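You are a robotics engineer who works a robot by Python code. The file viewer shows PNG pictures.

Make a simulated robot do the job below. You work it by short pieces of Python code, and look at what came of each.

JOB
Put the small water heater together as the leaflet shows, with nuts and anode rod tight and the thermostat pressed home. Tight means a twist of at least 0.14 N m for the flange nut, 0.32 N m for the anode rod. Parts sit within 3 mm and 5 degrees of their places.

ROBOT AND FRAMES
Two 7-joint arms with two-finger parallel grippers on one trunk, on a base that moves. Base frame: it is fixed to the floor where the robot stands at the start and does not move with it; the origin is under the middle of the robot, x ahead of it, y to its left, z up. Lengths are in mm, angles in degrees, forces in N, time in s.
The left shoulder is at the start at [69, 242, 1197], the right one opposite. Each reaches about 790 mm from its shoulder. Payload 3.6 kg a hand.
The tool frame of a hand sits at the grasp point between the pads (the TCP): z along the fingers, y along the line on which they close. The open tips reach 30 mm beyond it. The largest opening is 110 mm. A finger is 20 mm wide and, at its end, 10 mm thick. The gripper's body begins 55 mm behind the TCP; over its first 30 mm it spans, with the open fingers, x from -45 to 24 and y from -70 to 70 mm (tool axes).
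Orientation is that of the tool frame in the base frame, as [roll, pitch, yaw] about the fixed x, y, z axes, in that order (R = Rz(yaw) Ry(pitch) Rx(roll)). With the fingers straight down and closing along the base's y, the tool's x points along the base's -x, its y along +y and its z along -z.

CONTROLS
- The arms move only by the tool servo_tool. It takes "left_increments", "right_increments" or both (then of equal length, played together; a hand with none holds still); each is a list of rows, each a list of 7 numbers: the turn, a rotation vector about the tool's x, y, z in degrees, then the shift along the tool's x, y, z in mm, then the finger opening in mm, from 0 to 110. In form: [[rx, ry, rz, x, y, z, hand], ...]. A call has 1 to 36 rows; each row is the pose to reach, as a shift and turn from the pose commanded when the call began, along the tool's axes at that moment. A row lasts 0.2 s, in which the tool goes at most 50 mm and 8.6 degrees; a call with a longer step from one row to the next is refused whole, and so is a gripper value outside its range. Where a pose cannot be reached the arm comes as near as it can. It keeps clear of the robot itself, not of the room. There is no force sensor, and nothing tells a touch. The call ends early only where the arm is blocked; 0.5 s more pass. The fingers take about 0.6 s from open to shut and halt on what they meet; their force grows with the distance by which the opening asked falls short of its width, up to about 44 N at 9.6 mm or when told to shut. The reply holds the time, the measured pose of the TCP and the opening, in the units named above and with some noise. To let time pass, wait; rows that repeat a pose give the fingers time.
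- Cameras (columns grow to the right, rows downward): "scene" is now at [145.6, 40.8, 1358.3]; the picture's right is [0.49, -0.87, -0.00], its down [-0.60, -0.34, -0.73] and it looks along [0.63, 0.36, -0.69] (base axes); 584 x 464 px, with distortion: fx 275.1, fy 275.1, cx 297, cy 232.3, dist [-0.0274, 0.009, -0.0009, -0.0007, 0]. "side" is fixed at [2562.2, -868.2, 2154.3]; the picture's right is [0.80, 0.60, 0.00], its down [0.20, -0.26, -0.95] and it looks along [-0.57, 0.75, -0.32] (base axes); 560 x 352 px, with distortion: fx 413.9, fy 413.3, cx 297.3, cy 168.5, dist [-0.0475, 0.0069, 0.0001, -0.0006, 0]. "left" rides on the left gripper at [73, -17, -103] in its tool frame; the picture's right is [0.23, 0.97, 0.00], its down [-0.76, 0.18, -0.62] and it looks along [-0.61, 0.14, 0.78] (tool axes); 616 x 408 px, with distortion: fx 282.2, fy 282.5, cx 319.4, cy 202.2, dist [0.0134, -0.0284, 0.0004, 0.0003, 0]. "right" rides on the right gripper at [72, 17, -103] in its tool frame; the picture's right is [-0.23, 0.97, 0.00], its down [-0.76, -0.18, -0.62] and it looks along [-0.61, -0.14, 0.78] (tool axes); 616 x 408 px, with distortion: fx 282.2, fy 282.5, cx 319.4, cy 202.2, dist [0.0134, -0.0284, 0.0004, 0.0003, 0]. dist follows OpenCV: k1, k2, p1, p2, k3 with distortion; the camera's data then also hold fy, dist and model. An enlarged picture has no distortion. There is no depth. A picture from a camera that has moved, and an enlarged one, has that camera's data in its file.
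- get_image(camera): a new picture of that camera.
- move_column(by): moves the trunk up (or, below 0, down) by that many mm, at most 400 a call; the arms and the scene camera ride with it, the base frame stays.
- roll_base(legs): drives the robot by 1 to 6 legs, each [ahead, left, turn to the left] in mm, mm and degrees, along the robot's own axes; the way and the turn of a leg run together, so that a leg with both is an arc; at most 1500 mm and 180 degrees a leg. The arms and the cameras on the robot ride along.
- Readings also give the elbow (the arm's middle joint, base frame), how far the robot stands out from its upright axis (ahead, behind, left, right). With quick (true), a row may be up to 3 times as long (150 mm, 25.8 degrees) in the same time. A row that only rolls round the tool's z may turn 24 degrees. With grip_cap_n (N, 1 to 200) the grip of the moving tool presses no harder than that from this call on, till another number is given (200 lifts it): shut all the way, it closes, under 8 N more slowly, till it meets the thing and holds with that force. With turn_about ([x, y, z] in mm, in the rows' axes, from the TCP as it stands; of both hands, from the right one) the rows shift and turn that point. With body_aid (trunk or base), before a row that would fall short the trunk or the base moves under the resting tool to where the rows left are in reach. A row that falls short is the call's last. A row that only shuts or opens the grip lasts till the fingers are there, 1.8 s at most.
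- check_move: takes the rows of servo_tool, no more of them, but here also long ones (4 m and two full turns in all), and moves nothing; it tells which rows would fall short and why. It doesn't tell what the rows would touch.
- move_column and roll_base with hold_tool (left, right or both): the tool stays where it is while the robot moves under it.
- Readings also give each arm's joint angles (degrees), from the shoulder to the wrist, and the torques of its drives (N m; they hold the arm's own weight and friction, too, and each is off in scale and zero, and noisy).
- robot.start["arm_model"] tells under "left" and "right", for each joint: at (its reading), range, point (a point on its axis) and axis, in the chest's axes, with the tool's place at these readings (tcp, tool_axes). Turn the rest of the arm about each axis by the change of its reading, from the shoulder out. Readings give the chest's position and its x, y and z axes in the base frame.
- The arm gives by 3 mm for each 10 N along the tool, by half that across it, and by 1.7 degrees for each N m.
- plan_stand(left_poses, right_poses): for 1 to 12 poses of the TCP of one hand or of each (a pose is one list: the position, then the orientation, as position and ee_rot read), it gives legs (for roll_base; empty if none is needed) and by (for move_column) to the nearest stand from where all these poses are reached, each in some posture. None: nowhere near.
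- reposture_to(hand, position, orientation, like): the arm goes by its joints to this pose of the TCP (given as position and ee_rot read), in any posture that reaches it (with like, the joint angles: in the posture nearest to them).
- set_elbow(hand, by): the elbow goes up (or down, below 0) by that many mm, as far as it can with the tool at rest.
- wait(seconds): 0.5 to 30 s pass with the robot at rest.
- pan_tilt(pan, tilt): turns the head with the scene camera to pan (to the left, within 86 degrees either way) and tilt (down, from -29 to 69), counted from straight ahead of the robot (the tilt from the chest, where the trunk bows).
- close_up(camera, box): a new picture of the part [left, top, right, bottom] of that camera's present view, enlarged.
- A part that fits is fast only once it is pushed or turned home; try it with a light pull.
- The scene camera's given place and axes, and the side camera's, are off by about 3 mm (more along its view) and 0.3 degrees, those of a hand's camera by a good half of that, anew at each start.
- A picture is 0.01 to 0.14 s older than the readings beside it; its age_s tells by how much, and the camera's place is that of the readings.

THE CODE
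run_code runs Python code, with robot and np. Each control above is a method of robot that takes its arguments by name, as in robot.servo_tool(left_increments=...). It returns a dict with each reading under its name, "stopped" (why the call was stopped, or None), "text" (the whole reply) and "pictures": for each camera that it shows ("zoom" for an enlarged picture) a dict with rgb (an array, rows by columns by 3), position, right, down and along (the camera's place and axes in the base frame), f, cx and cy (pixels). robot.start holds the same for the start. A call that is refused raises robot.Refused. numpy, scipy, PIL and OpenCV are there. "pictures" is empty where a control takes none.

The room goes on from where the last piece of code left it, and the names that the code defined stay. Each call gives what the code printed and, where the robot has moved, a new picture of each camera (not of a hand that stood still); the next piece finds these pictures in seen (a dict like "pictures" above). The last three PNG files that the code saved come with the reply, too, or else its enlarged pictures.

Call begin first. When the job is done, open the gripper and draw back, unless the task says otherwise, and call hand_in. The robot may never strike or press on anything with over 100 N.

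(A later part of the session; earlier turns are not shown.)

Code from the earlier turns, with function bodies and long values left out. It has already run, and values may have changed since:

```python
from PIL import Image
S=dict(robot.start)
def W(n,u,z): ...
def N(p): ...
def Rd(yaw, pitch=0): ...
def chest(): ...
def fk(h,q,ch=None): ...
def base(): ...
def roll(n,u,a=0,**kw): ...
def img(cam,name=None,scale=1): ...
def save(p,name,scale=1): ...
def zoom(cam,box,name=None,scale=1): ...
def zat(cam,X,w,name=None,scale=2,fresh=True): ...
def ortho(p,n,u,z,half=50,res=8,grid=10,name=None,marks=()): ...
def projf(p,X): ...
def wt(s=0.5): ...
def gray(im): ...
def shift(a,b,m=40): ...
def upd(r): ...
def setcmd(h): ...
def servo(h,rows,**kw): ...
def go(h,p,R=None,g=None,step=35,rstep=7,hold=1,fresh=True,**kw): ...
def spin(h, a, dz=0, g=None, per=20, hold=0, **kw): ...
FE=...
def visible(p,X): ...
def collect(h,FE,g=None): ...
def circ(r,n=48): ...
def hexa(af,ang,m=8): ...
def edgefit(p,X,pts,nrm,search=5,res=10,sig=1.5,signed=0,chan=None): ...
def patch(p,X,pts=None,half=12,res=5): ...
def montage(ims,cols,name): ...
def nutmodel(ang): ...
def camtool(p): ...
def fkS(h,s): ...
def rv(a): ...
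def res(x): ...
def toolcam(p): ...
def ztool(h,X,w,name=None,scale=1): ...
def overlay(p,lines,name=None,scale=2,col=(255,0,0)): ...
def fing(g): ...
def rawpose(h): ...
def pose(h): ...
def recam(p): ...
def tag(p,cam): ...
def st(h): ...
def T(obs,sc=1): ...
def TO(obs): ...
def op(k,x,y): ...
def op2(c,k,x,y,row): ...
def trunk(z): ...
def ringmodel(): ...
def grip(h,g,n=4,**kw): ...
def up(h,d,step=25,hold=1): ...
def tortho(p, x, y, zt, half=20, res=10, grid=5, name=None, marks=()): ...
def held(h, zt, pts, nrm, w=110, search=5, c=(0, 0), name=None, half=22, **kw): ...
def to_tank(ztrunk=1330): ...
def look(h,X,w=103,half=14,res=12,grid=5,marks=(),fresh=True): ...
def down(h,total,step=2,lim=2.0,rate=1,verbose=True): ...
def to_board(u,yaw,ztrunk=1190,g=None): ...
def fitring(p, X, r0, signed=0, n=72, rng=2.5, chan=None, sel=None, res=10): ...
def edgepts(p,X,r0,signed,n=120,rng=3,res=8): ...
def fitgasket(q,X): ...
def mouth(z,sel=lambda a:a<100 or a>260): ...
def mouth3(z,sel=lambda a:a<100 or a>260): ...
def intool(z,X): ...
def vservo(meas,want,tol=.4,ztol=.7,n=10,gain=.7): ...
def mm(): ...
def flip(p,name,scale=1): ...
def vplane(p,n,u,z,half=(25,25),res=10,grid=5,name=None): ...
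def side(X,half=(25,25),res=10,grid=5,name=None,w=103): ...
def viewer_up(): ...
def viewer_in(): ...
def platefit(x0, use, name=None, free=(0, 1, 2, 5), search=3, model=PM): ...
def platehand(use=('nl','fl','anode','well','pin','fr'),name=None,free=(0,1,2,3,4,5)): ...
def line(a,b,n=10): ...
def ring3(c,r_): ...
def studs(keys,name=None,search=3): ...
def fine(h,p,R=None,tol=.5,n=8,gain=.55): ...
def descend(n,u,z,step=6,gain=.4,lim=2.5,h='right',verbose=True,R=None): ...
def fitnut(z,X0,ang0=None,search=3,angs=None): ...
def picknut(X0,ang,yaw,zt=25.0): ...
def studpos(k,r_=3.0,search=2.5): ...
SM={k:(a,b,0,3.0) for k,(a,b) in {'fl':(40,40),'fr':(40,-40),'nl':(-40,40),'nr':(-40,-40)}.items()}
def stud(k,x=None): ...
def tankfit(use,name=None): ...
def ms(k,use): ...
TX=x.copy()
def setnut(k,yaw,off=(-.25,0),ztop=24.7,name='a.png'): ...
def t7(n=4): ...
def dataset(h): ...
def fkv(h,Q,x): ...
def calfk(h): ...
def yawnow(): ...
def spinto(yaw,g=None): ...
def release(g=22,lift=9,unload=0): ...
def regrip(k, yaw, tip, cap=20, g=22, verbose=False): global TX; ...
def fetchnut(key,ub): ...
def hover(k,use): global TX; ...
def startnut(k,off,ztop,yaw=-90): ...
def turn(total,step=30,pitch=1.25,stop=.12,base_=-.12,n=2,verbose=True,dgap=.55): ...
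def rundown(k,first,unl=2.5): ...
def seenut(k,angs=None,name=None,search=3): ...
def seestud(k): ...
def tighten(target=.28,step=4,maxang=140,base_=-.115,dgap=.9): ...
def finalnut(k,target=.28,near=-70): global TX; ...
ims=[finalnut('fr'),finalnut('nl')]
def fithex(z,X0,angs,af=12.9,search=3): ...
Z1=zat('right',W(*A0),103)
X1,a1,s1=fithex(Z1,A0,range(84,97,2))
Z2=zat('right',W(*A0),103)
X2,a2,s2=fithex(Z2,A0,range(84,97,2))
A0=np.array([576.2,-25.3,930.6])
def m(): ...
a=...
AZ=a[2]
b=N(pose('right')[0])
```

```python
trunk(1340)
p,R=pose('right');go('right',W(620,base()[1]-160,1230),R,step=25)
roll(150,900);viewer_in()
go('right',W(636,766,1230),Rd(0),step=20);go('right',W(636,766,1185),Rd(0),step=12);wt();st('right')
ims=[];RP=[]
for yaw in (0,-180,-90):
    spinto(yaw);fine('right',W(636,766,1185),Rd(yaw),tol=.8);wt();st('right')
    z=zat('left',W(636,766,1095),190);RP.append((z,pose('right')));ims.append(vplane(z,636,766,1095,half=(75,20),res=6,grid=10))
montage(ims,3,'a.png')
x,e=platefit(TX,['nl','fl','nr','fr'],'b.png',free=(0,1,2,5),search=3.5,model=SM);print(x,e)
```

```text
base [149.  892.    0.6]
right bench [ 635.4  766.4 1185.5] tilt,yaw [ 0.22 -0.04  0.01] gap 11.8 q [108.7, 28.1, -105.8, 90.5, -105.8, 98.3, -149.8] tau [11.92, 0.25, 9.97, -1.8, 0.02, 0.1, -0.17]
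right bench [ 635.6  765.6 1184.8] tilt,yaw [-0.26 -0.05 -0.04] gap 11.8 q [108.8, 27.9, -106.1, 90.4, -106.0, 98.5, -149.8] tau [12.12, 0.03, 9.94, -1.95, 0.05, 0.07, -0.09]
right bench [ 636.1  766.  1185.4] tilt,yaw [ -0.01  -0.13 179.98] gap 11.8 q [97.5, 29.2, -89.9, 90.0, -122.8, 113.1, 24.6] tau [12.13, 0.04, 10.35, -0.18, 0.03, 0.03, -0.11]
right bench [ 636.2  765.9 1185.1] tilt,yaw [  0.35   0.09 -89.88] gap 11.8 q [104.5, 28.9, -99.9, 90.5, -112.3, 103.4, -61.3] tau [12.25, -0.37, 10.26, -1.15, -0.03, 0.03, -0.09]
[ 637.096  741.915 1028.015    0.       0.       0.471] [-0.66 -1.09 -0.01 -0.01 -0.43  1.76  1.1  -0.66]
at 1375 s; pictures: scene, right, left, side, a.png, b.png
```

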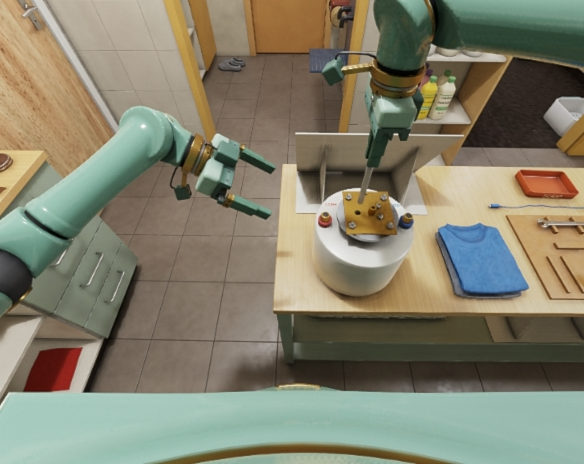

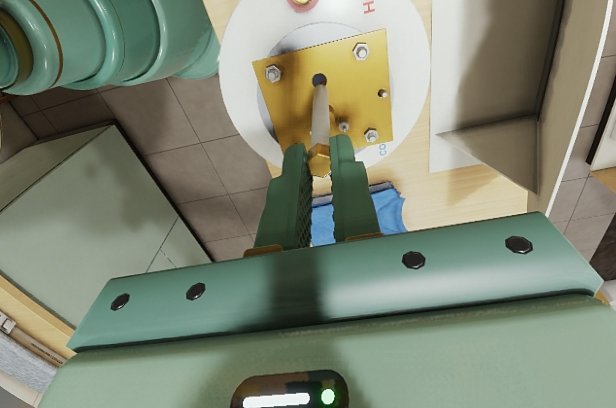

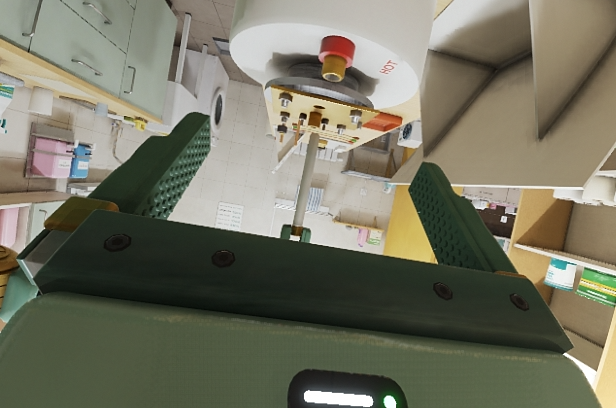

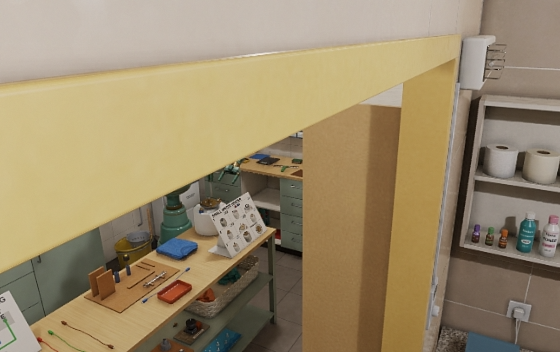

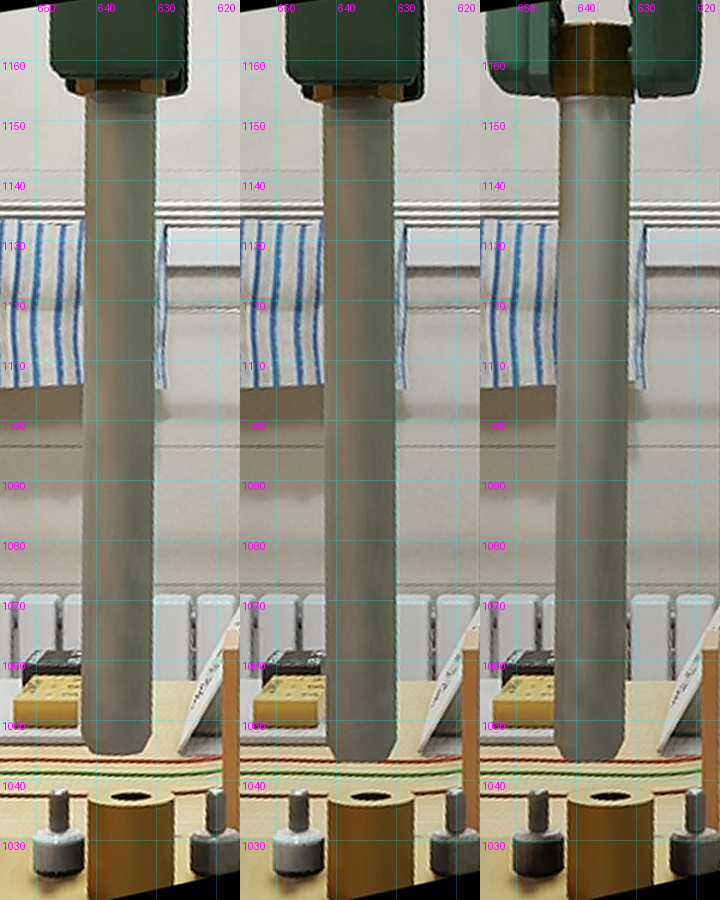

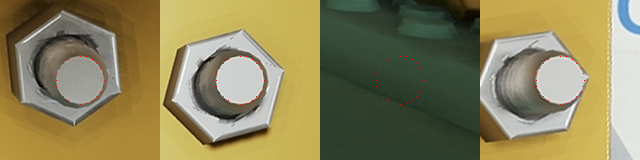

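```python
x,e=platefit(TX,['nl','fl','fr'],free=(0,1,2,5),search=3.5,model=SM);print(x,e);TX=x.copy()
HO=np.array([TX[0]-1.2,TX[1]+24,TX[2]-13.3])
z=zat('right',W(*HO),103);X,sc=edgefit(z,HO,*circ(7.1),search=3);print(HO,X,sc)
a=ortho(z,*HO,half=14,res=12,grid=5,marks=[(X[0],X[1],7.1)]);HO=X
t=W(HO[0]-.6,HO[1],HO[2]+141+4)
go('right',t,Rd(-90),step=8);print(fine('right',t,Rd(-90),tol=.5,n=12));wt()
b=side(HO+[0,0,3],half=(14,14),res=12)
z=zat('right',W(*HO),103);c=ortho(z,*HO,half=14,res=12,grid=5,marks=[(X[0],X[1],7.1)])
montage([a,b,c],3,'a.png');zat('scene',W(*HO),60,'b.png',1);
```

```text
[ 636.76   741.986 1025.856    0.       0.      -0.307] [-0.    0.01 -0.01 -0.01  0.01  0.  ]
[ 635.56   765.986 1012.556] [ 636.06   765.136 1012.556] 4.571887776906436
[ 0.23 -0.29  0.14]
at 1380 s; pictures: scene, right, side, a.png, b.png
```

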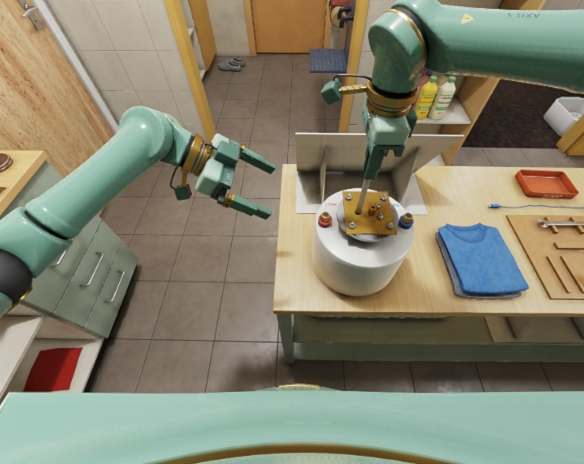

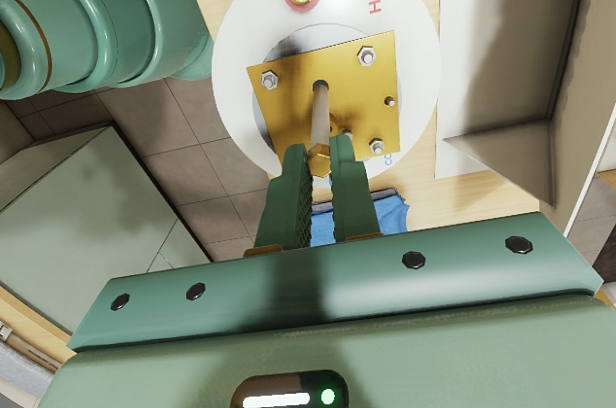

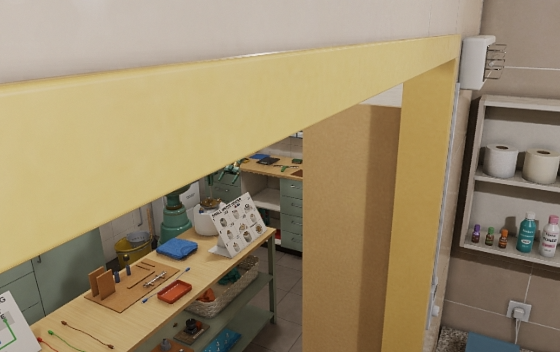

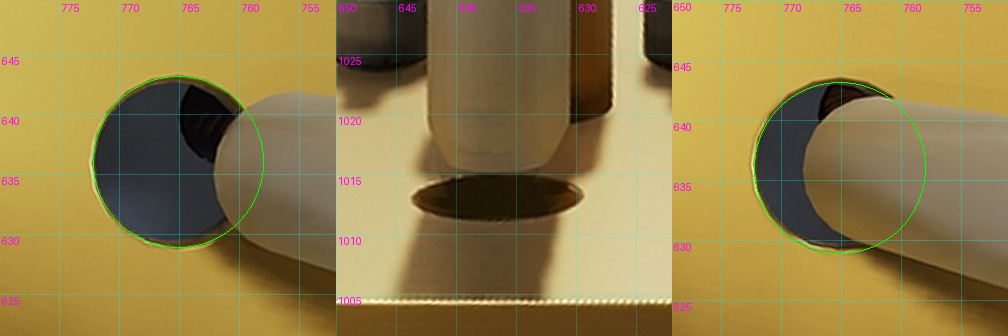

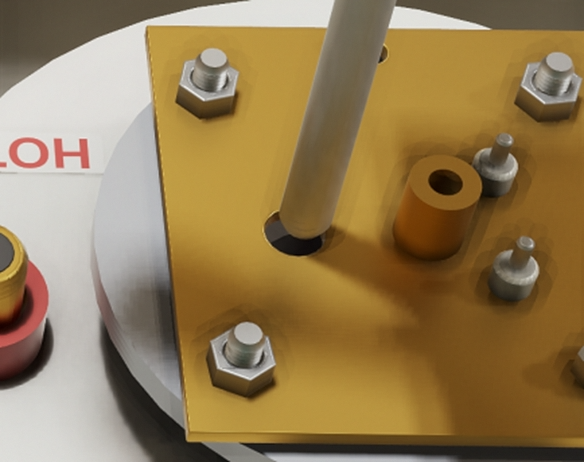

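```python
free=descend(HO[0]-.5,HO[1],HO[2]+141-12,step=3,gain=.3,lim=2.2,verbose=False);print(free,N(pose('right')[0]))
if free: free=descend(HO[0]-.2,HO[1]+.1,1064,step=9,gain=.35,lim=2.5,verbose=True)
if free: free=descend(HO[0],HO[1]+.2,1054,step=2,gain=.25,lim=2,verbose=False)
if free: free=descend(HO[0],HO[1]+.2,1040,step=1,gain=.2,lim=2)
wt();st('right');side(HO+[0,0,12],half=(20,24),res=10,name='a.png');
```

```text
True [ 636.405  765.222 1142.04 ]
 cmd 1133.0 [ 635.3  765.7 1132.4] lag -0.6 11.8 [12.12, -0.41, 9.85, -0.51, -0.02, 0.05, -0.11]
 cmd 1124.0 [ 636.5  764.8 1125. ] lag 1.0 11.8 [11.8, -0.13, 9.37, -0.16, -0.11, 0.08, -0.11]
 cmd 1115.0 [ 636.1  764.4 1115.2] lag 0.2 11.8 [12.09, 0.24, 9.16, -1.17, -0.33, 0.23, -0.15]
 cmd 1106.0 [ 635.7  765.2 1106. ] lag -0.1 11.8 [12.43, 0.33, 10.03, 0.0, -0.01, 0.13, -0.1]
 cmd 1097.0 [ 635.9  765.2 1095.9] lag -1.2 11.8 [12.22, 0.28, 10.07, -0.23, 0.02, 0.02, -0.11]
 cmd 1088.0 [ 635.1  765.5 1087.7] lag -0.3 11.8 [12.08, 0.61, 10.23, 0.44, -0.05, 0.0, -0.06]
 cmd 1079.0 [ 635.7  764.8 1078.1] lag -0.9 11.8 [11.8, 0.66, 10.27, -0.38, -0.09, 0.02, -0.11]
 cmd 1070.0 [ 636.3  764.9 1069.5] lag -0.6 11.8 [12.43, 0.29, 10.16, 0.68, -0.05, 0.0, -0.06]
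 cmd 1064.0 [ 636.1  764.7 1063.4] lag -0.6 11.8 [11.83, 0.23, 9.87, 0.38, -0.05, -0.01, -0.09]
 cmd 1053.6 [ 636.1  765.6 1053.8] lag 0.2 11.8 [12.06, -0.33, 9.9, 0.15, -0.01, 0.01, -0.1]
 cmd 1052.6 [ 635.4  765.5 1052.4] lag -0.1 11.8 [11.87, 0.64, 9.79, 0.45, -0.02, 0.05, -0.14]
 cmd 1051.6 [ 636.2  765.6 1050.9] lag -0.7 11.8 [12.25, 0.06, 9.86, 0.52, -0.06, -0.02, -0.09]
 cmd 1050.6 [ 635.7  766.  1050.1] lag -0.5 11.8 [12.07, 0.55, 9.75, 0.64, 0.07, 0.04, -0.1]
 cmd 1049.6 [ 635.8  765.2 1049.3] lag -0.2 11.8 [11.9, 0.83, 9.92, 0.25, -0.11, 0.07, -0.12]
 cmd 1048.6 [ 635.9  765.3 1048.5] lag -0.0 11.8 [11.34, 0.8, 8.85, 0.89, 0.07, 0.23, -0.08]
 cmd 1047.6 [ 635.9  765.7 1048.8] lag 1.2 11.8 [10.68, 0.59, 7.4, 0.39, 0.21, 0.46, -0.15]
 cmd 1046.6 [ 635.8  765.7 1048.8] lag 2.3 11.8 [9.82, 0.38, 6.24, 0.36, 0.21, 0.43, -0.14]
right bench [ 635.8  765.6 1048.7] tilt,yaw [  0.28  -0.06 -89.97] gap 11.8 q [89.5, 27.5, -103.4, 87.8, -118.9, 89.3, -54.5] tau [9.9, 0.73, 6.64, 0.26, 0.14, 0.37, -0.14]
at 1398 s; pictures: scene, right, side, a.png
```

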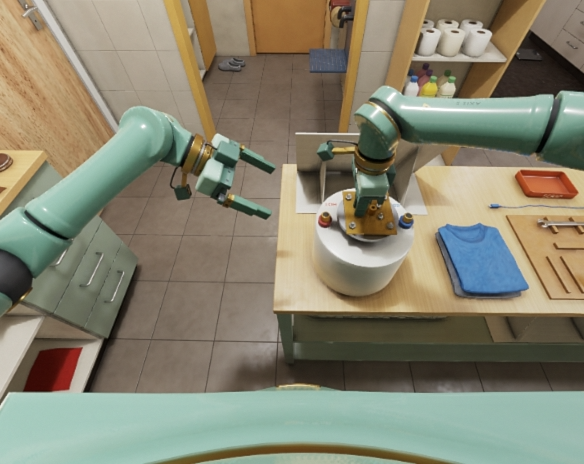

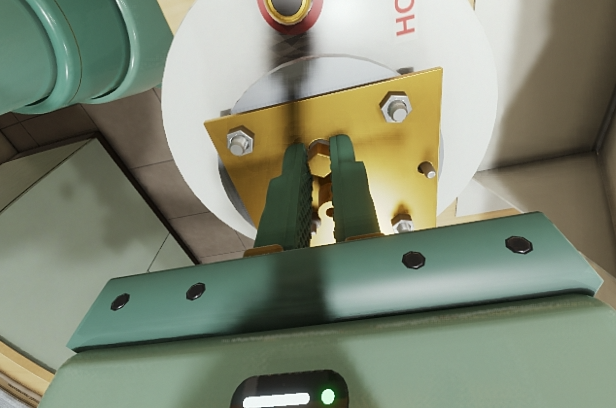

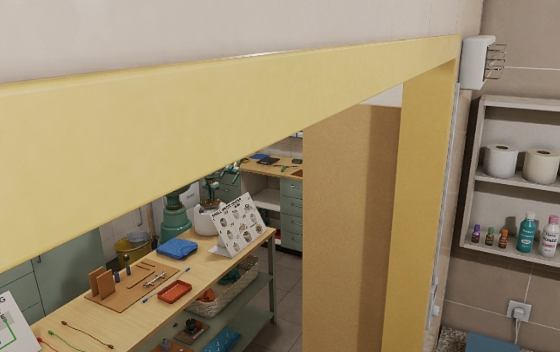

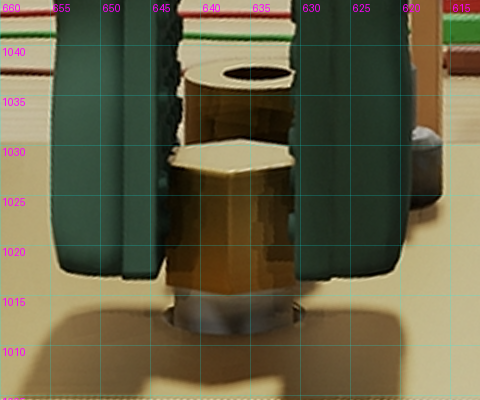

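```python
a=side(HO+[0,0,12],half=(16,20),res=10)
c,t=turn(180,step=30,pitch=1.5)
b=side(HO+[0,0,12],half=(16,20),res=10)
if t is None: c2,t=turn(30,step=30,pitch=1.5)
montage([a,b],2,'a.png');st('right')
```

```text
30:0.01/11.8 60:0.03/11.8 90:0.05/11.8 120:-0.04/11.8 150:0.01/11.8 180:0.01/11.8
   30:-0.01/11.8
right bench [ 635.5  765.1 1047.5] tilt,yaw [-0.03 -0.19 60.11] gap 11.8 q [69.4, 27.2, -74.3, 87.7, -148.5, 114.2, 140.0] tau [10.33, 1.28, 7.41, 2.54, 0.17, 0.47, -0.13]
at 1408 s; pictures: scene, right, side, a.png
```

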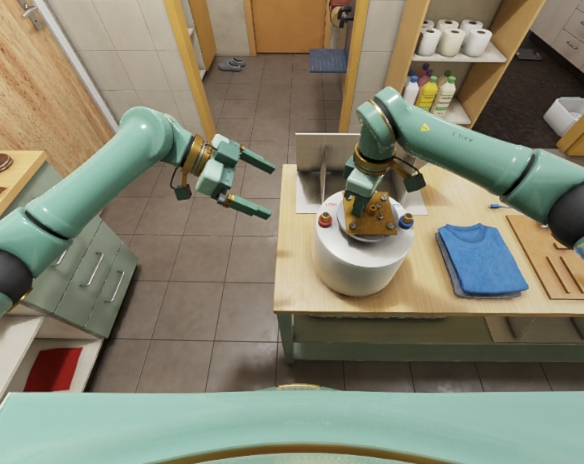

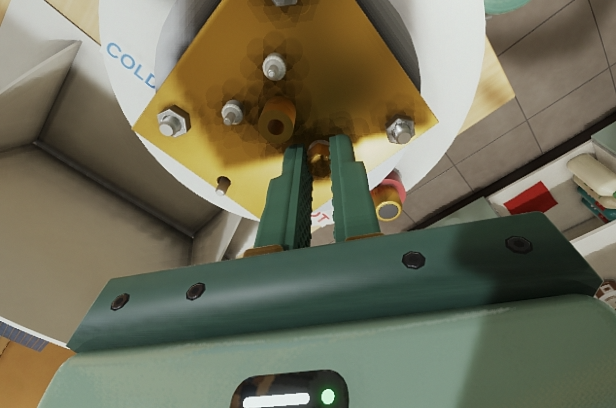

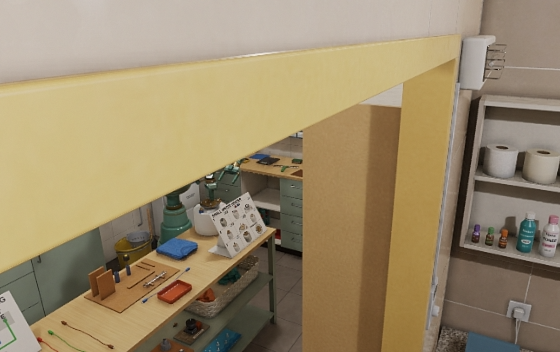

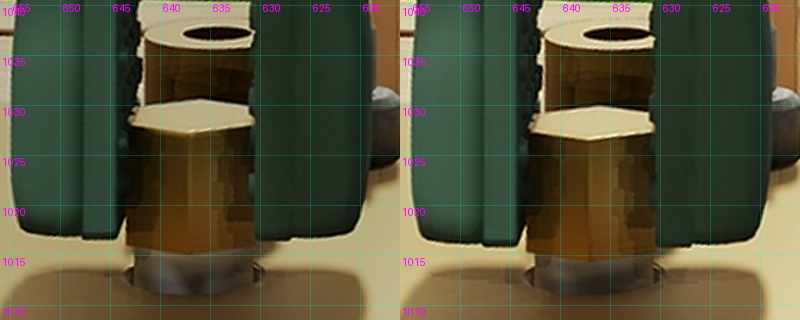

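```python
AT={'tot':210}
def atop(): return np.array([HO[0],HO[1],max(HO[2]+12,HO[2]+15.9-AT['tot']*1.45/360)])
def seeanode(angs,name=None):
    X0=atop();z=zat('right',W(*X0),103);X,a,sc=fithex(z,X0,angs,search=3)
    if name: Image.fromarray(patch(z,X,np.repeat(hexa(12.9,a,12)[0],2,0),half=12,res=12)).save(name)
    return z,X,a,sc
def regripA(yaw,tip,cap=30,g=19):
    zt=HO[2]+tip+30;R=Rd(yaw);spinto(yaw,g)
    fine('right',W(HO[0],HO[1],zt+15),R,tol=1.0);wt()
    z,X,a,sc=seeanode([yaw+90+d for d in(-4,-2,0,2,4)],'t.png');d=X-atop()
    if np.linalg.norm(d)>2.8 or sc<1.5: raise Exception('anode not where expected %s %s'%(d,sc))
    HO[:2]+=d[:2]*.7;da=a-(yaw+90)
    fine('right',W(HO[0],HO[1],zt+15),R,tol=.8)
    b=N(pose('right')[0]);dd=b[2]-zt;servo('right',[[0,0,0,0,0,dd*f,g] for f in (.33,.66,1,1)])
    for i in range(12):
        wt();z,X,a_,sc=seeanode([a]);aa=intool(z,X);e=aa-[0,0,zt-X[2]]
        if np.linalg.norm(e[:2])<.5 and abs(e[2])<.7: break
        if np.linalg.norm(e)>5: raise Exception('lost %s'%e)
        servo('right',[[0,0,0,-e[0]*.55,e[1]*.55,e[2]*.55,g]]*2)
    servo('right',[[0,0,0,0,0,0,0]]*4,grip_cap_n=cap);t=t7(3)
    print('regripA yaw %.1f'%yawnow(),'da',da,'tries',i,'err',e.round(2),'d',d[:2].round(1),'gap',S['right_finger_gap'],'t7 %.3f'%t)
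unl=2.2;ims=[]
for tip in (5.0,4.2,3.6):
    y=yawnow();release(g=19,lift=19,unload=unl);unl=0;regripA(y+240,tip)
    c,t=turn(240,step=40 if AT['tot']<650 else 15,pitch=1.45,n=1,stop=.15);AT['tot']+=c;ims.append(side(HO+[0,0,8],half=(14,20),res=8))
    if t is not None: break
print(AT,t);montage(ims,3,'a.png')
```

```text
regripA yaw -59.7 da 0.0 tries 5 err [-0.42  0.12 -0.43] d [-0.7  1. ] gap 12.0 t7 -0.130
   40:-0.03/12.0 80:0.00/12.0 120:0.02/12.0 160:-0.02/12.0 200:0.02/12.1 240:0.00/12.0
regripA yaw -59.7 da 0.0 tries 9 err [-0.28  0.29 -0.17] d [-0.1 -0.1] gap 11.9 t7 -0.127
   40:-0.05/11.9 80:-0.02/11.9 120:-0.07/11.9 160:0.05/11.9 200:0.07/11.9 240:-0.02/11.9
regripA yaw -59.8 da 0.0 tries 1 err [0.42 0.   0.01] d [ 1.1 -0.6] gap 12.1 t7 -0.130
   15:-0.01/12.1 30:-0.03/12.1 45:0.02/12.1 60:0.04/12.1 75:0.08/12.1 90:-0.06/12.1 105:0.08/12.1 120:0.02/12.1 135:0.06/12.1 150:0.06/12.1 165:-0.01/12.2 180:0.04/12.2 195:0.08/12.1 210:0.03/12.2 225:0.01/12.1 240:0.02/12.1
{'tot': 930} None
at 1489 s; pictures: scene, side, t.png, a.png
```

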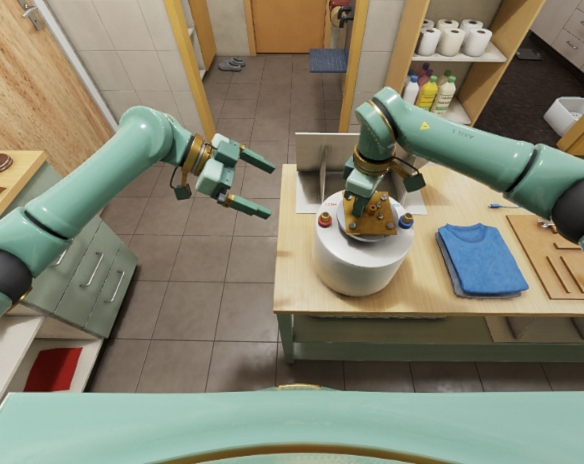

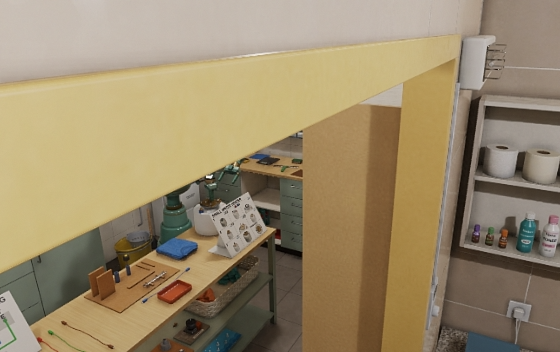

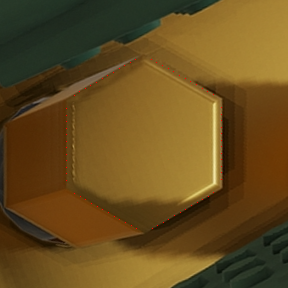

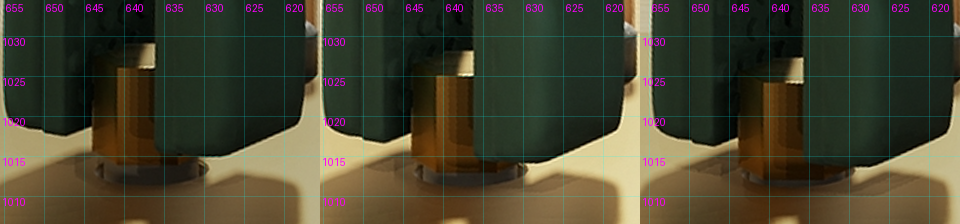

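```python
def atop(): return np.array([HO[0],HO[1],max(HO[2]+12,HO[2]+16.2-AT['tot']*1.28/360)])
y=yawnow();release(g=19,lift=19);regripA(y+240,2.8)
servo('right',[[0,0,0,0,0,0,0]]*2,grip_cap_n=200)
c,t=turn(240,step=10,pitch=1.28,n=1,stop=.17);AT['tot']+=c;print(AT,t,yawnow())
side(HO+[0,0,8],half=(14,20),res=10,name='a.png');
```

```text
regripA yaw -59.7 da 0.0 tries 2 err [-0.34  0.32  0.14] d [-1.2  1.2] gap 12.1 t7 -0.110
   10:0.04/11.6 20:-0.01/11.6 30:0.01/11.6 40:0.02/11.6 50:-0.01/11.6 60:0.00/11.6 70:0.01/11.6 80:0.04/11.6 90:-0.02/11.6 100:0.00/11.6 110:0.03/11.6 120:0.03/11.6 130:0.19/11.6
{'tot': 1060} 0.19 -189.47776674218971
at 1511 s; pictures: scene, right, side, t.png, a.png
```

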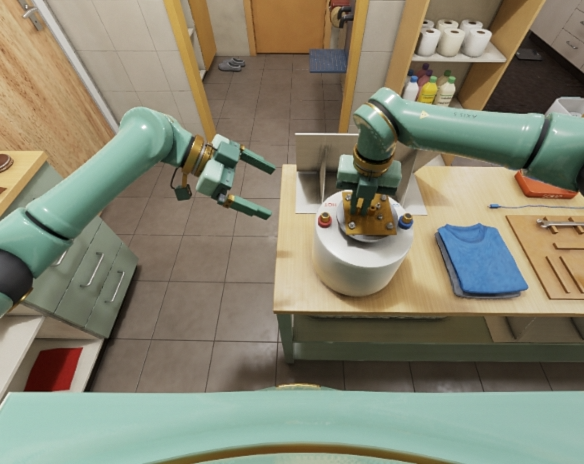

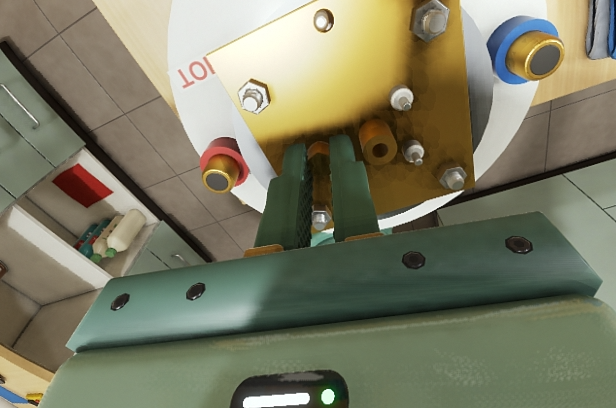

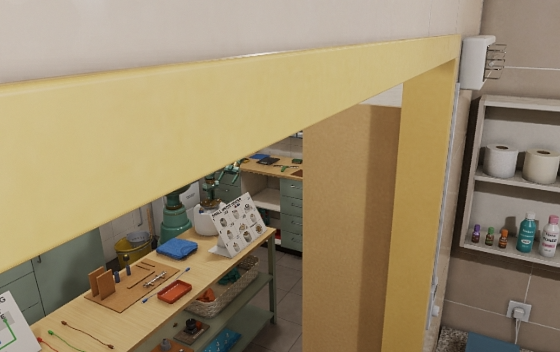

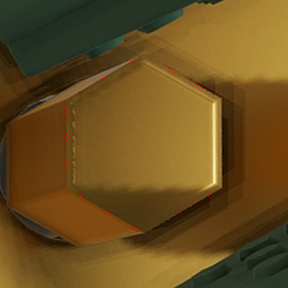

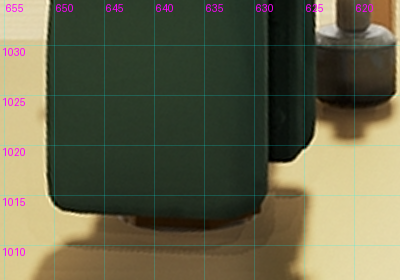

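```python
c,t=tighten(target=.48,step=3,maxang=90,dgap=.8);AT['tot']+=c
v=[S['right_joint torques'][6]+.115]
for i in range(8): wt();v.append(S['right_joint torques'][6]+.115)
print(c,t,yawnow(),np.round(v,2),S['right_finger_gap']);st('right')
ztool('right',(0,0,22),103,'a.png',1);
```

```text
3:0.28/11.6 6:0.24/11.6 9:0.35/11.7 12:0.40/11.8 15:0.41/11.8 18:0.36/11.7 21:0.35/12.5
21 0.375 -210.19782231113484 [0.34 0.34 0.34 0.36 0.32 0.3  0.29 0.3  0.26] 12.3
right bench [ 635.6  766.3 1044.8] tilt,yaw [  0.05   0.28 149.8 ] gap 12.3 q [80.6, 28.2, -91.2, 87.6, -131.3, 99.6, 60.6] tau [11.71, -0.48, 10.16, 2.4, 0.56, 0.23, 0.15]
at 1518 s; pictures: scene, right, side, a.png
```

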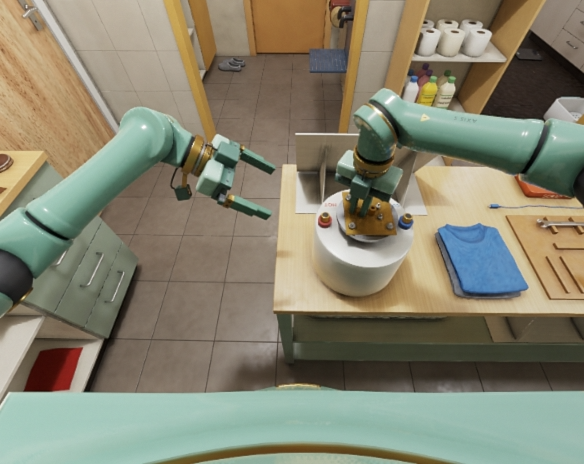

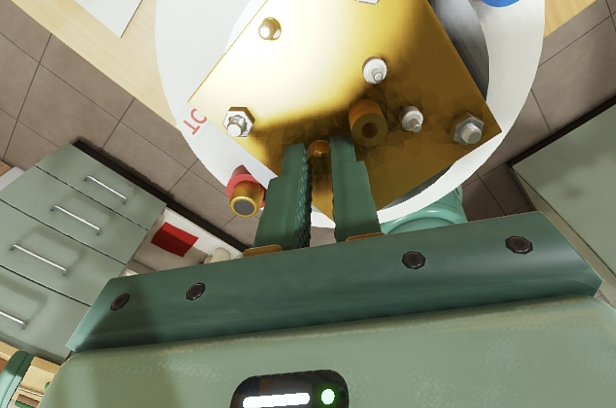

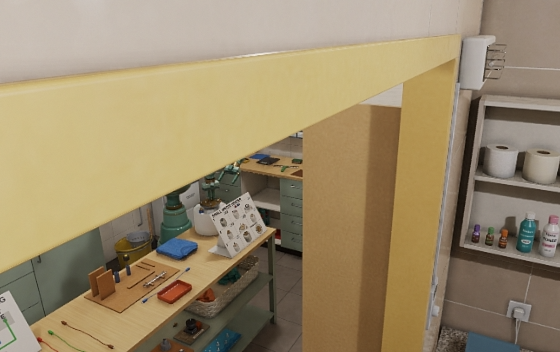

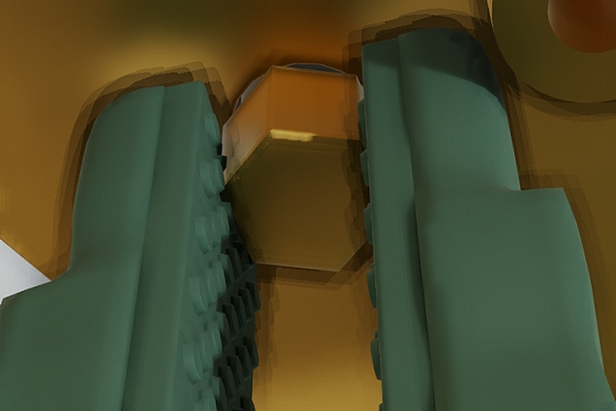

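```python
spin('right',-6,hold=1);wt();print(S['right_finger_gap'],t7(3)+.115)
servo('right',[[0,0,0,0,0,0,16]]*3);up('right',20,step=5)
spinto(-80,g=19);fine('right',W(HO[0],HO[1],1064),Rd(-80),tol=1);wt()
def anodeang(name=None):
    z,X,a,sc=seeanode(range(0,60,3));z,X,a,sc=seeanode(np.arange(a-2.5,a+2.6,.5),name);return X,a,sc
X,a0_,sc=anodeang('a.png');print(X,atop(),a0_,sc,'hand at 1060 deg:',(-189.5+90)%60)
```

```text
11.7 0.18166666666666667
[ 636.737  766.366 1024.912] [ 635.412  766.116 1024.912] 10.0 4.307020222928175 hand at 1060 deg: 20.5
at 1525 s; pictures: scene, right, side, a.png
```

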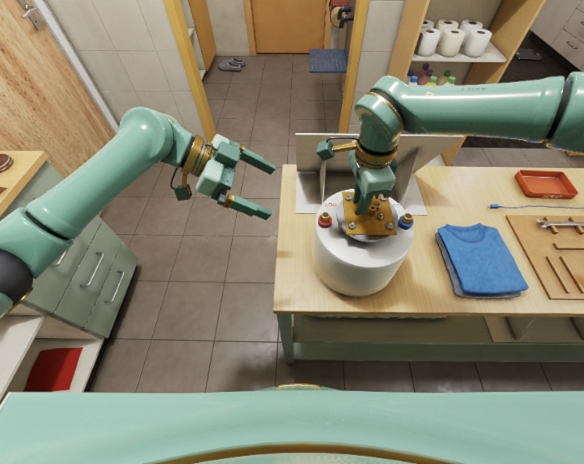

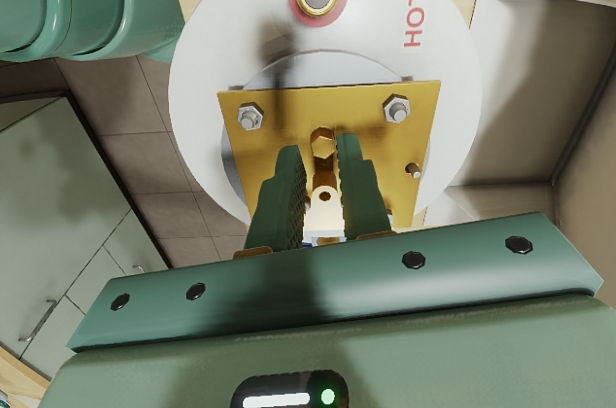

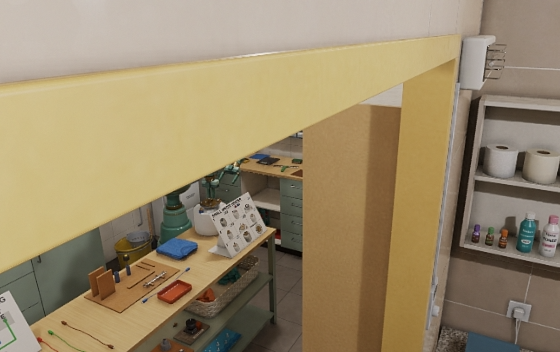

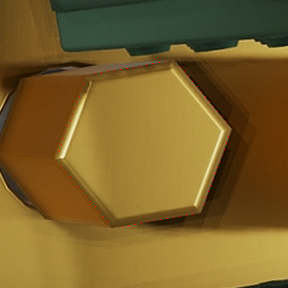

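```python
def twistA(ang0,deg,near=-80):
    yaw=near+((ang0-90-near+30)%60-30)
    regripA(yaw,2.3,cap=30)
    servo('right',[[0,0,0,0,0,0,0]]*3,grip_cap_n=200);g0=S['right_finger_gap'];y0=yawnow()
    servo('right',[[0,0,deg,0,0,0,0]]);v=[(round(S['right_joint torques'][6]+.115,2),S['right_finger_gap'])]
    for i in range(3): wt();v.append((round(S['right_joint torques'][6]+.115,2),S['right_finger_gap']))
    print('gap0',g0,v,'turned',round(y0-yawnow(),1))
    servo('right',[[0,0,0,0,0,0,19]]*3);up('right',20,step=5);wt()
    X,a,sc=anodeang('a.png');print('angle',ang0,'->',a,sc);return a
a1_=twistA(10.0,13)
```

```text
regripA yaw -79.9 da 0.0 tries 2 err [ 0.27 -0.23 -0.08] d [0.8 0.2] gap 11.7 t7 -0.130
gap0 11.9 [(0.38, 12.9), (0.32, 12.8), (0.3, 12.8), (0.3, 12.9)] turned 12.6
angle 10.0 -> 8.5 4.230978473502999
at 1539 s; pictures: scene, right, side, t.png, a.png
```

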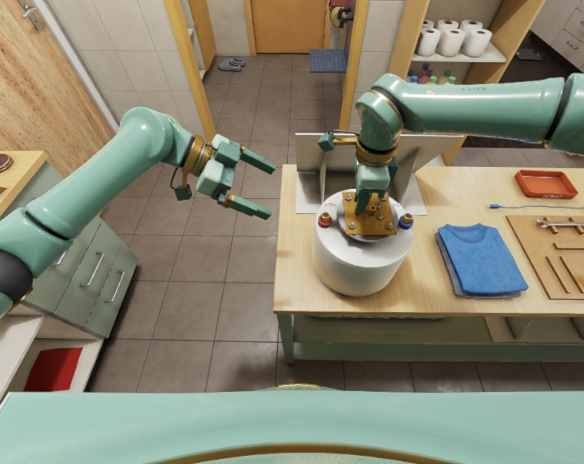

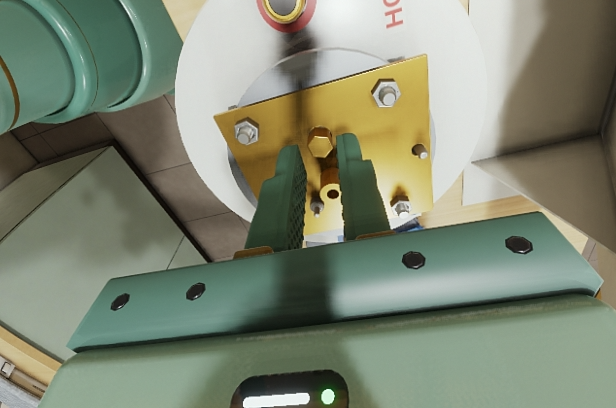

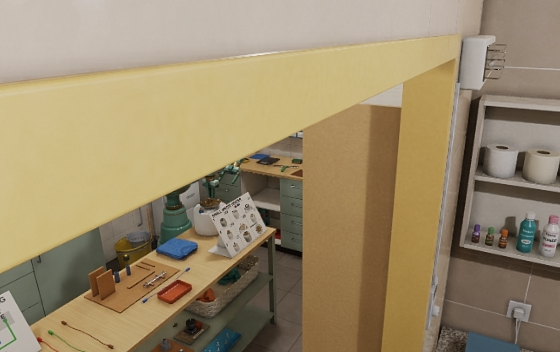

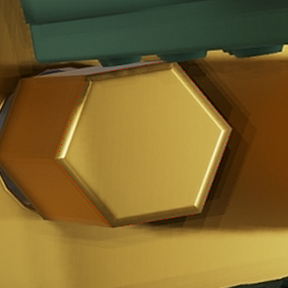

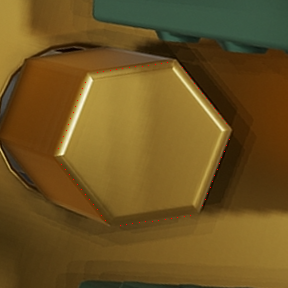

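```python
up('right',30);spinto(-180)
viewer_up();to_board(230,180,g=40)
go('right',W(756,70,1020),Rd(180));go('right',W(745,80,950),Rd(180),step=20);wt();st('right')
W1=zat('right',W(756,85,825),260)
W1b=zat('right',W(756,4,825),103)
spinto(-270);go('right',W(756,45,930),Rd(-270),step=20);wt();st('right')
W2=zat('right',W(756,4,825),103);W2f=img('right')
ortho(W1,756,85,823,half=(28,105),res=5.5,name='a.png')
montage([ortho(z,756,4,825,half=18,res=13,grid=5) for z in (W1b,W2)],2,'b.png')
zat('side',W(756,85,820),45,'c.png',1.5);
```

```text
base [143.3 234.3  -0.6]
right bench [746.2  80.  948.1] tilt,yaw [  0.01   0.21 179.94] gap 39.3 q [96.7, 21.4, -96.9, 64.5, -118.7, 99.1, 12.5] tau [13.67, -0.07, 8.94, 0.02, 0.03, 0.08, -0.12]
right bench [757.1  44.8 930.2] tilt,yaw [-0.15  0.12 90.31] gap 39.3 q [89.6, 23.6, -86.3, 60.8, -130.0, 104.2, 93.9] tau [13.84, 0.06, 8.5, 1.45, 0.01, 0.1, -0.13]
at 1557 s; pictures: scene, right, left, side, a.png, b.png, c.png
```

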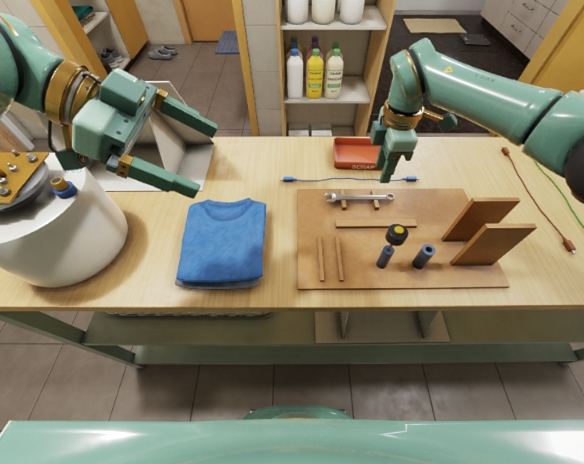

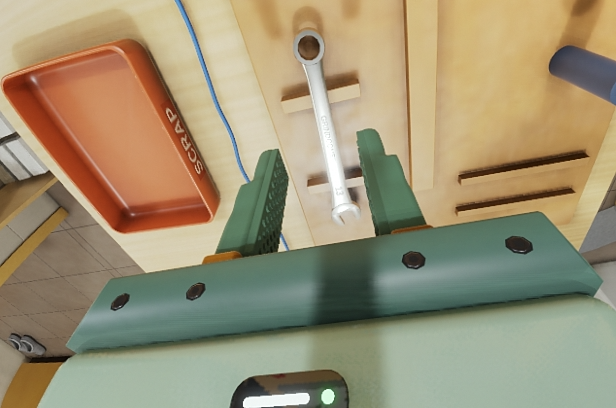

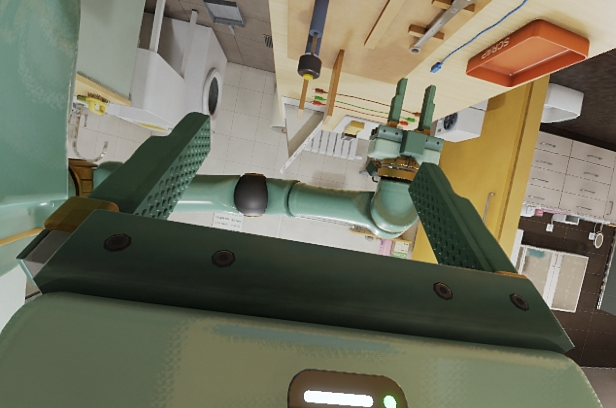

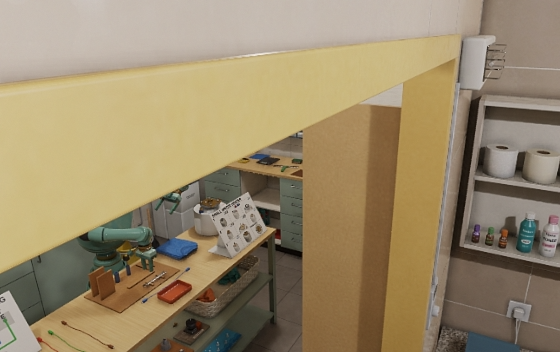

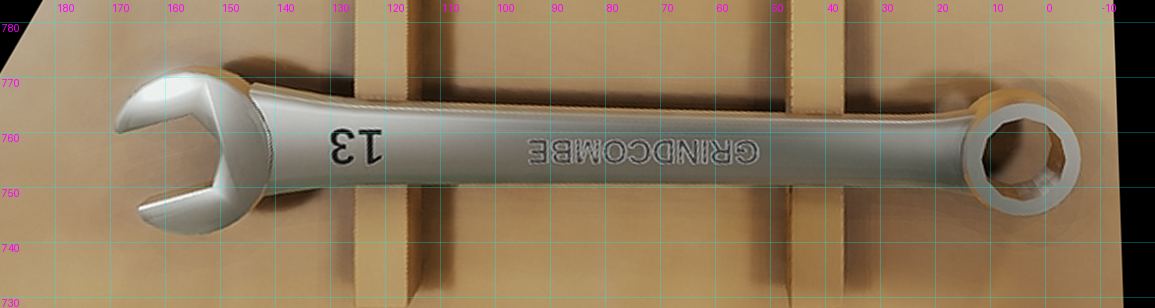

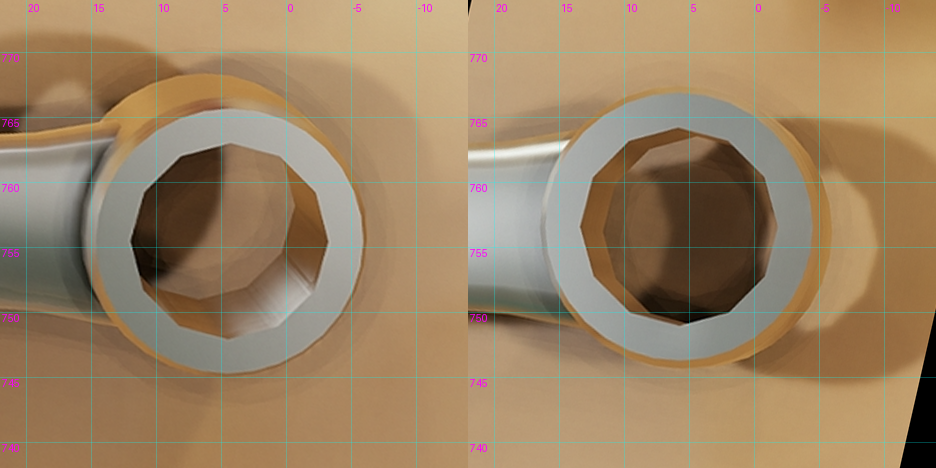

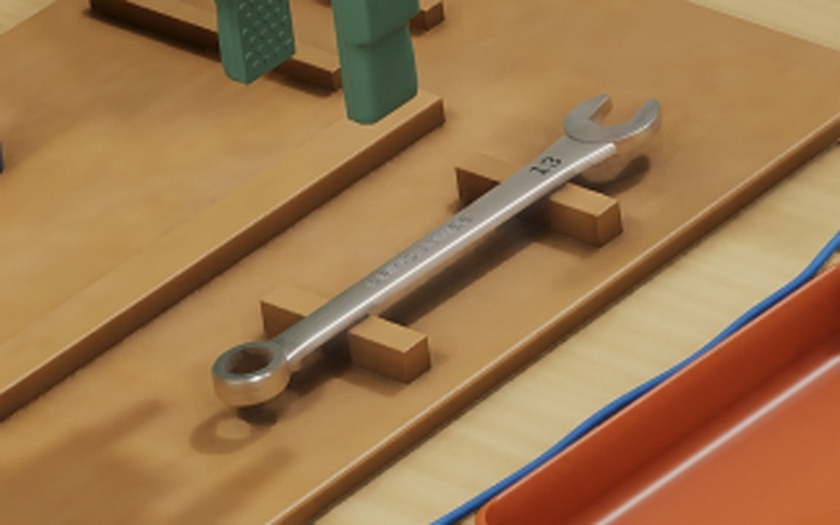

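```python
go('right',W(756.5,100,930),Rd(-270));spinto(-90);go('right',W(756.5,100,930),Rd(-90));wt()
J1=zat('right',W(756,150,825),140)
go('right',W(756.5,100,872),Rd(-90),g=32,step=15);wt();st('right')
J2=zat('right',W(756,135,825),230)
montage([ortho(z,756,135,825.5,half=(22,45),res=10,grid=5) for z in (J1,J2)],1,'a.png')
print(N(J1['position']),N(J2['position']))
```

```text
right bench [756.1 100.8 872.2] tilt,yaw [  0.16   0.16 -90.42] gap 31.6 q [91.8, 13.5, -104.8, 52.7, -110.4, 86.7, -75.8] tau [13.82, 0.19, 7.46, -0.62, 0.0, 0.04, -0.1]
[ 774.178  173.408 1032.665] [772.703 173.745 975.916]
at 1564 s; pictures: scene, right, side, a.png
```

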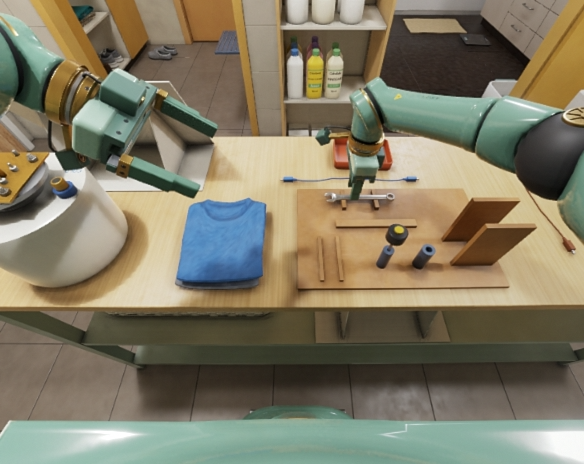

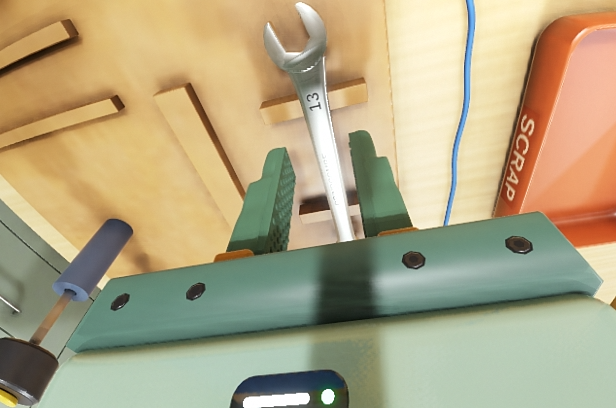

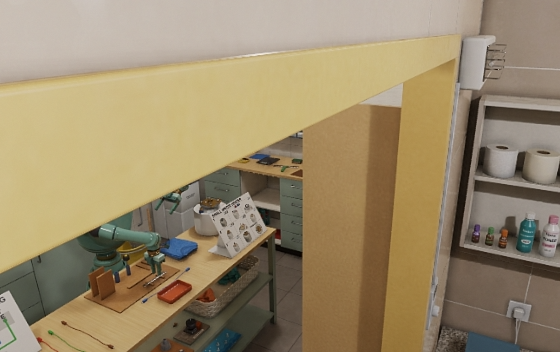

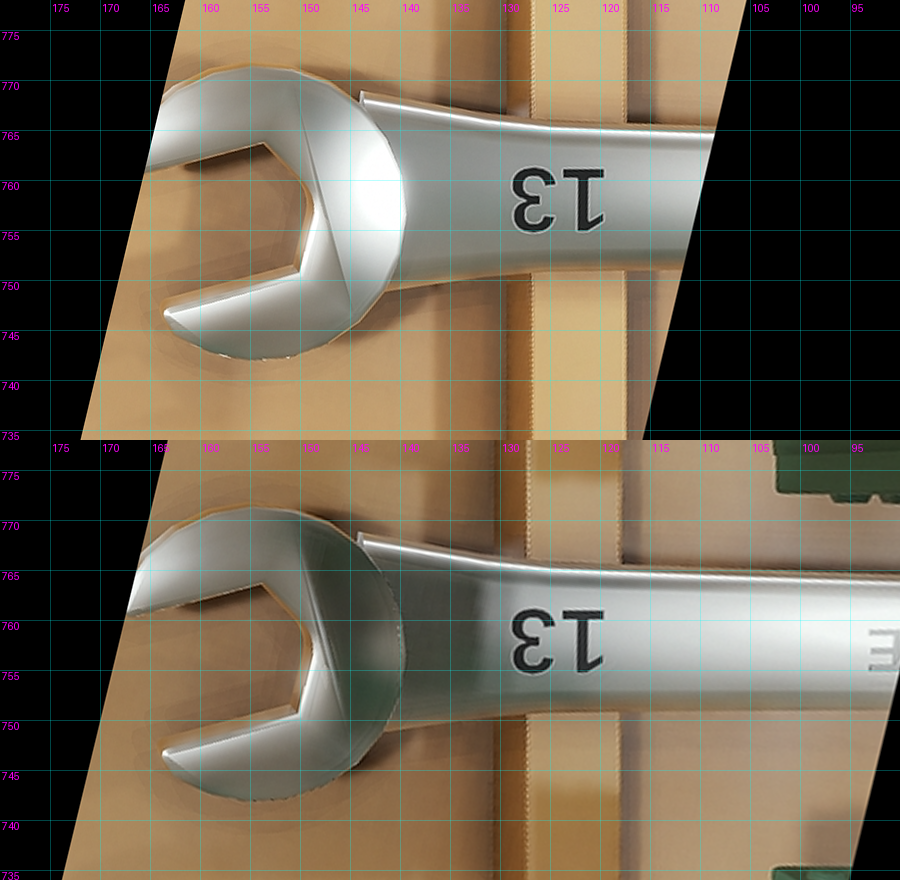

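```python
WP=np.array([757.8,100,847.5])
go('right',W(WP[0],WP[1],858),Rd(-90),step=8);fine('right',W(WP[0],WP[1],858),Rd(-90),tol=.8)
go('right',W(*WP),Rd(-90),step=5);print(fine('right',W(*WP),Rd(-90),tol=.7))
servo('right',[[0,0,0,0,0,0,0]]*5,grip_cap_n=20);servo('right',[[0,0,0,0,0,0,0]]*2,grip_cap_n=200);wt();st('right')
WG=N(pose('right')[0]);WZ=WG[2]-825.5
def jaw(name=None):
    z=ztool('right',(50,0,WZ),200);q=tortho(z,0,0,0);return ortho(q,-45,0,-WZ,half=(27,22),res=12,grid=5,name=name)
a=jaw()
up('right',40,step=6);wt();b=jaw();montage([a,b],2,'a.png');print(WZ)
zat('side',pose('right')[0]-[0,0,25],45,'c.png',1.5);
```

```text
[ 0.15 -0.22 -0.11]
right bench [758.2 100.5 847.7] tilt,yaw [ -0.2    0.06 -90.1 ] gap 13.3 q [88.9, 11.3, -104.9, 47.6, -110.0, 84.9, -78.0] tau [14.35, 0.04, 7.09, -0.65, -0.02, 0.05, -0.16]
Traceback (most recent call last):
  File "code100", line 9, in <module>
    a=jaw()
  File "code100", line 8, in jaw
    z=ztool('right',(50,0,WZ),200);q=tortho(z,0,0,0);return ortho(q,-45,0,-WZ,half=(27,22),res=12,grid=5,name=name)
  File "code19", line 6, in ztool
    return zoom(h,[u-w/2,v-hh/2,u+w/2,v+hh/2],name,scale)
  File "code9", line 17, in zoom
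    p=tag(robot.close_up(camera=cam,box=[float(b) for b in box])['pictures']['zoom'],cam)
          ~~~~~~~~~~~~~~^^^^^^^^^^^^^^^^^^^^^^^^^^^^^^^^^^^^^^^^
Refused: -6.629872559003303 is not a number from 0 to 408
at 1570 s; pictures: scene, right, side
```

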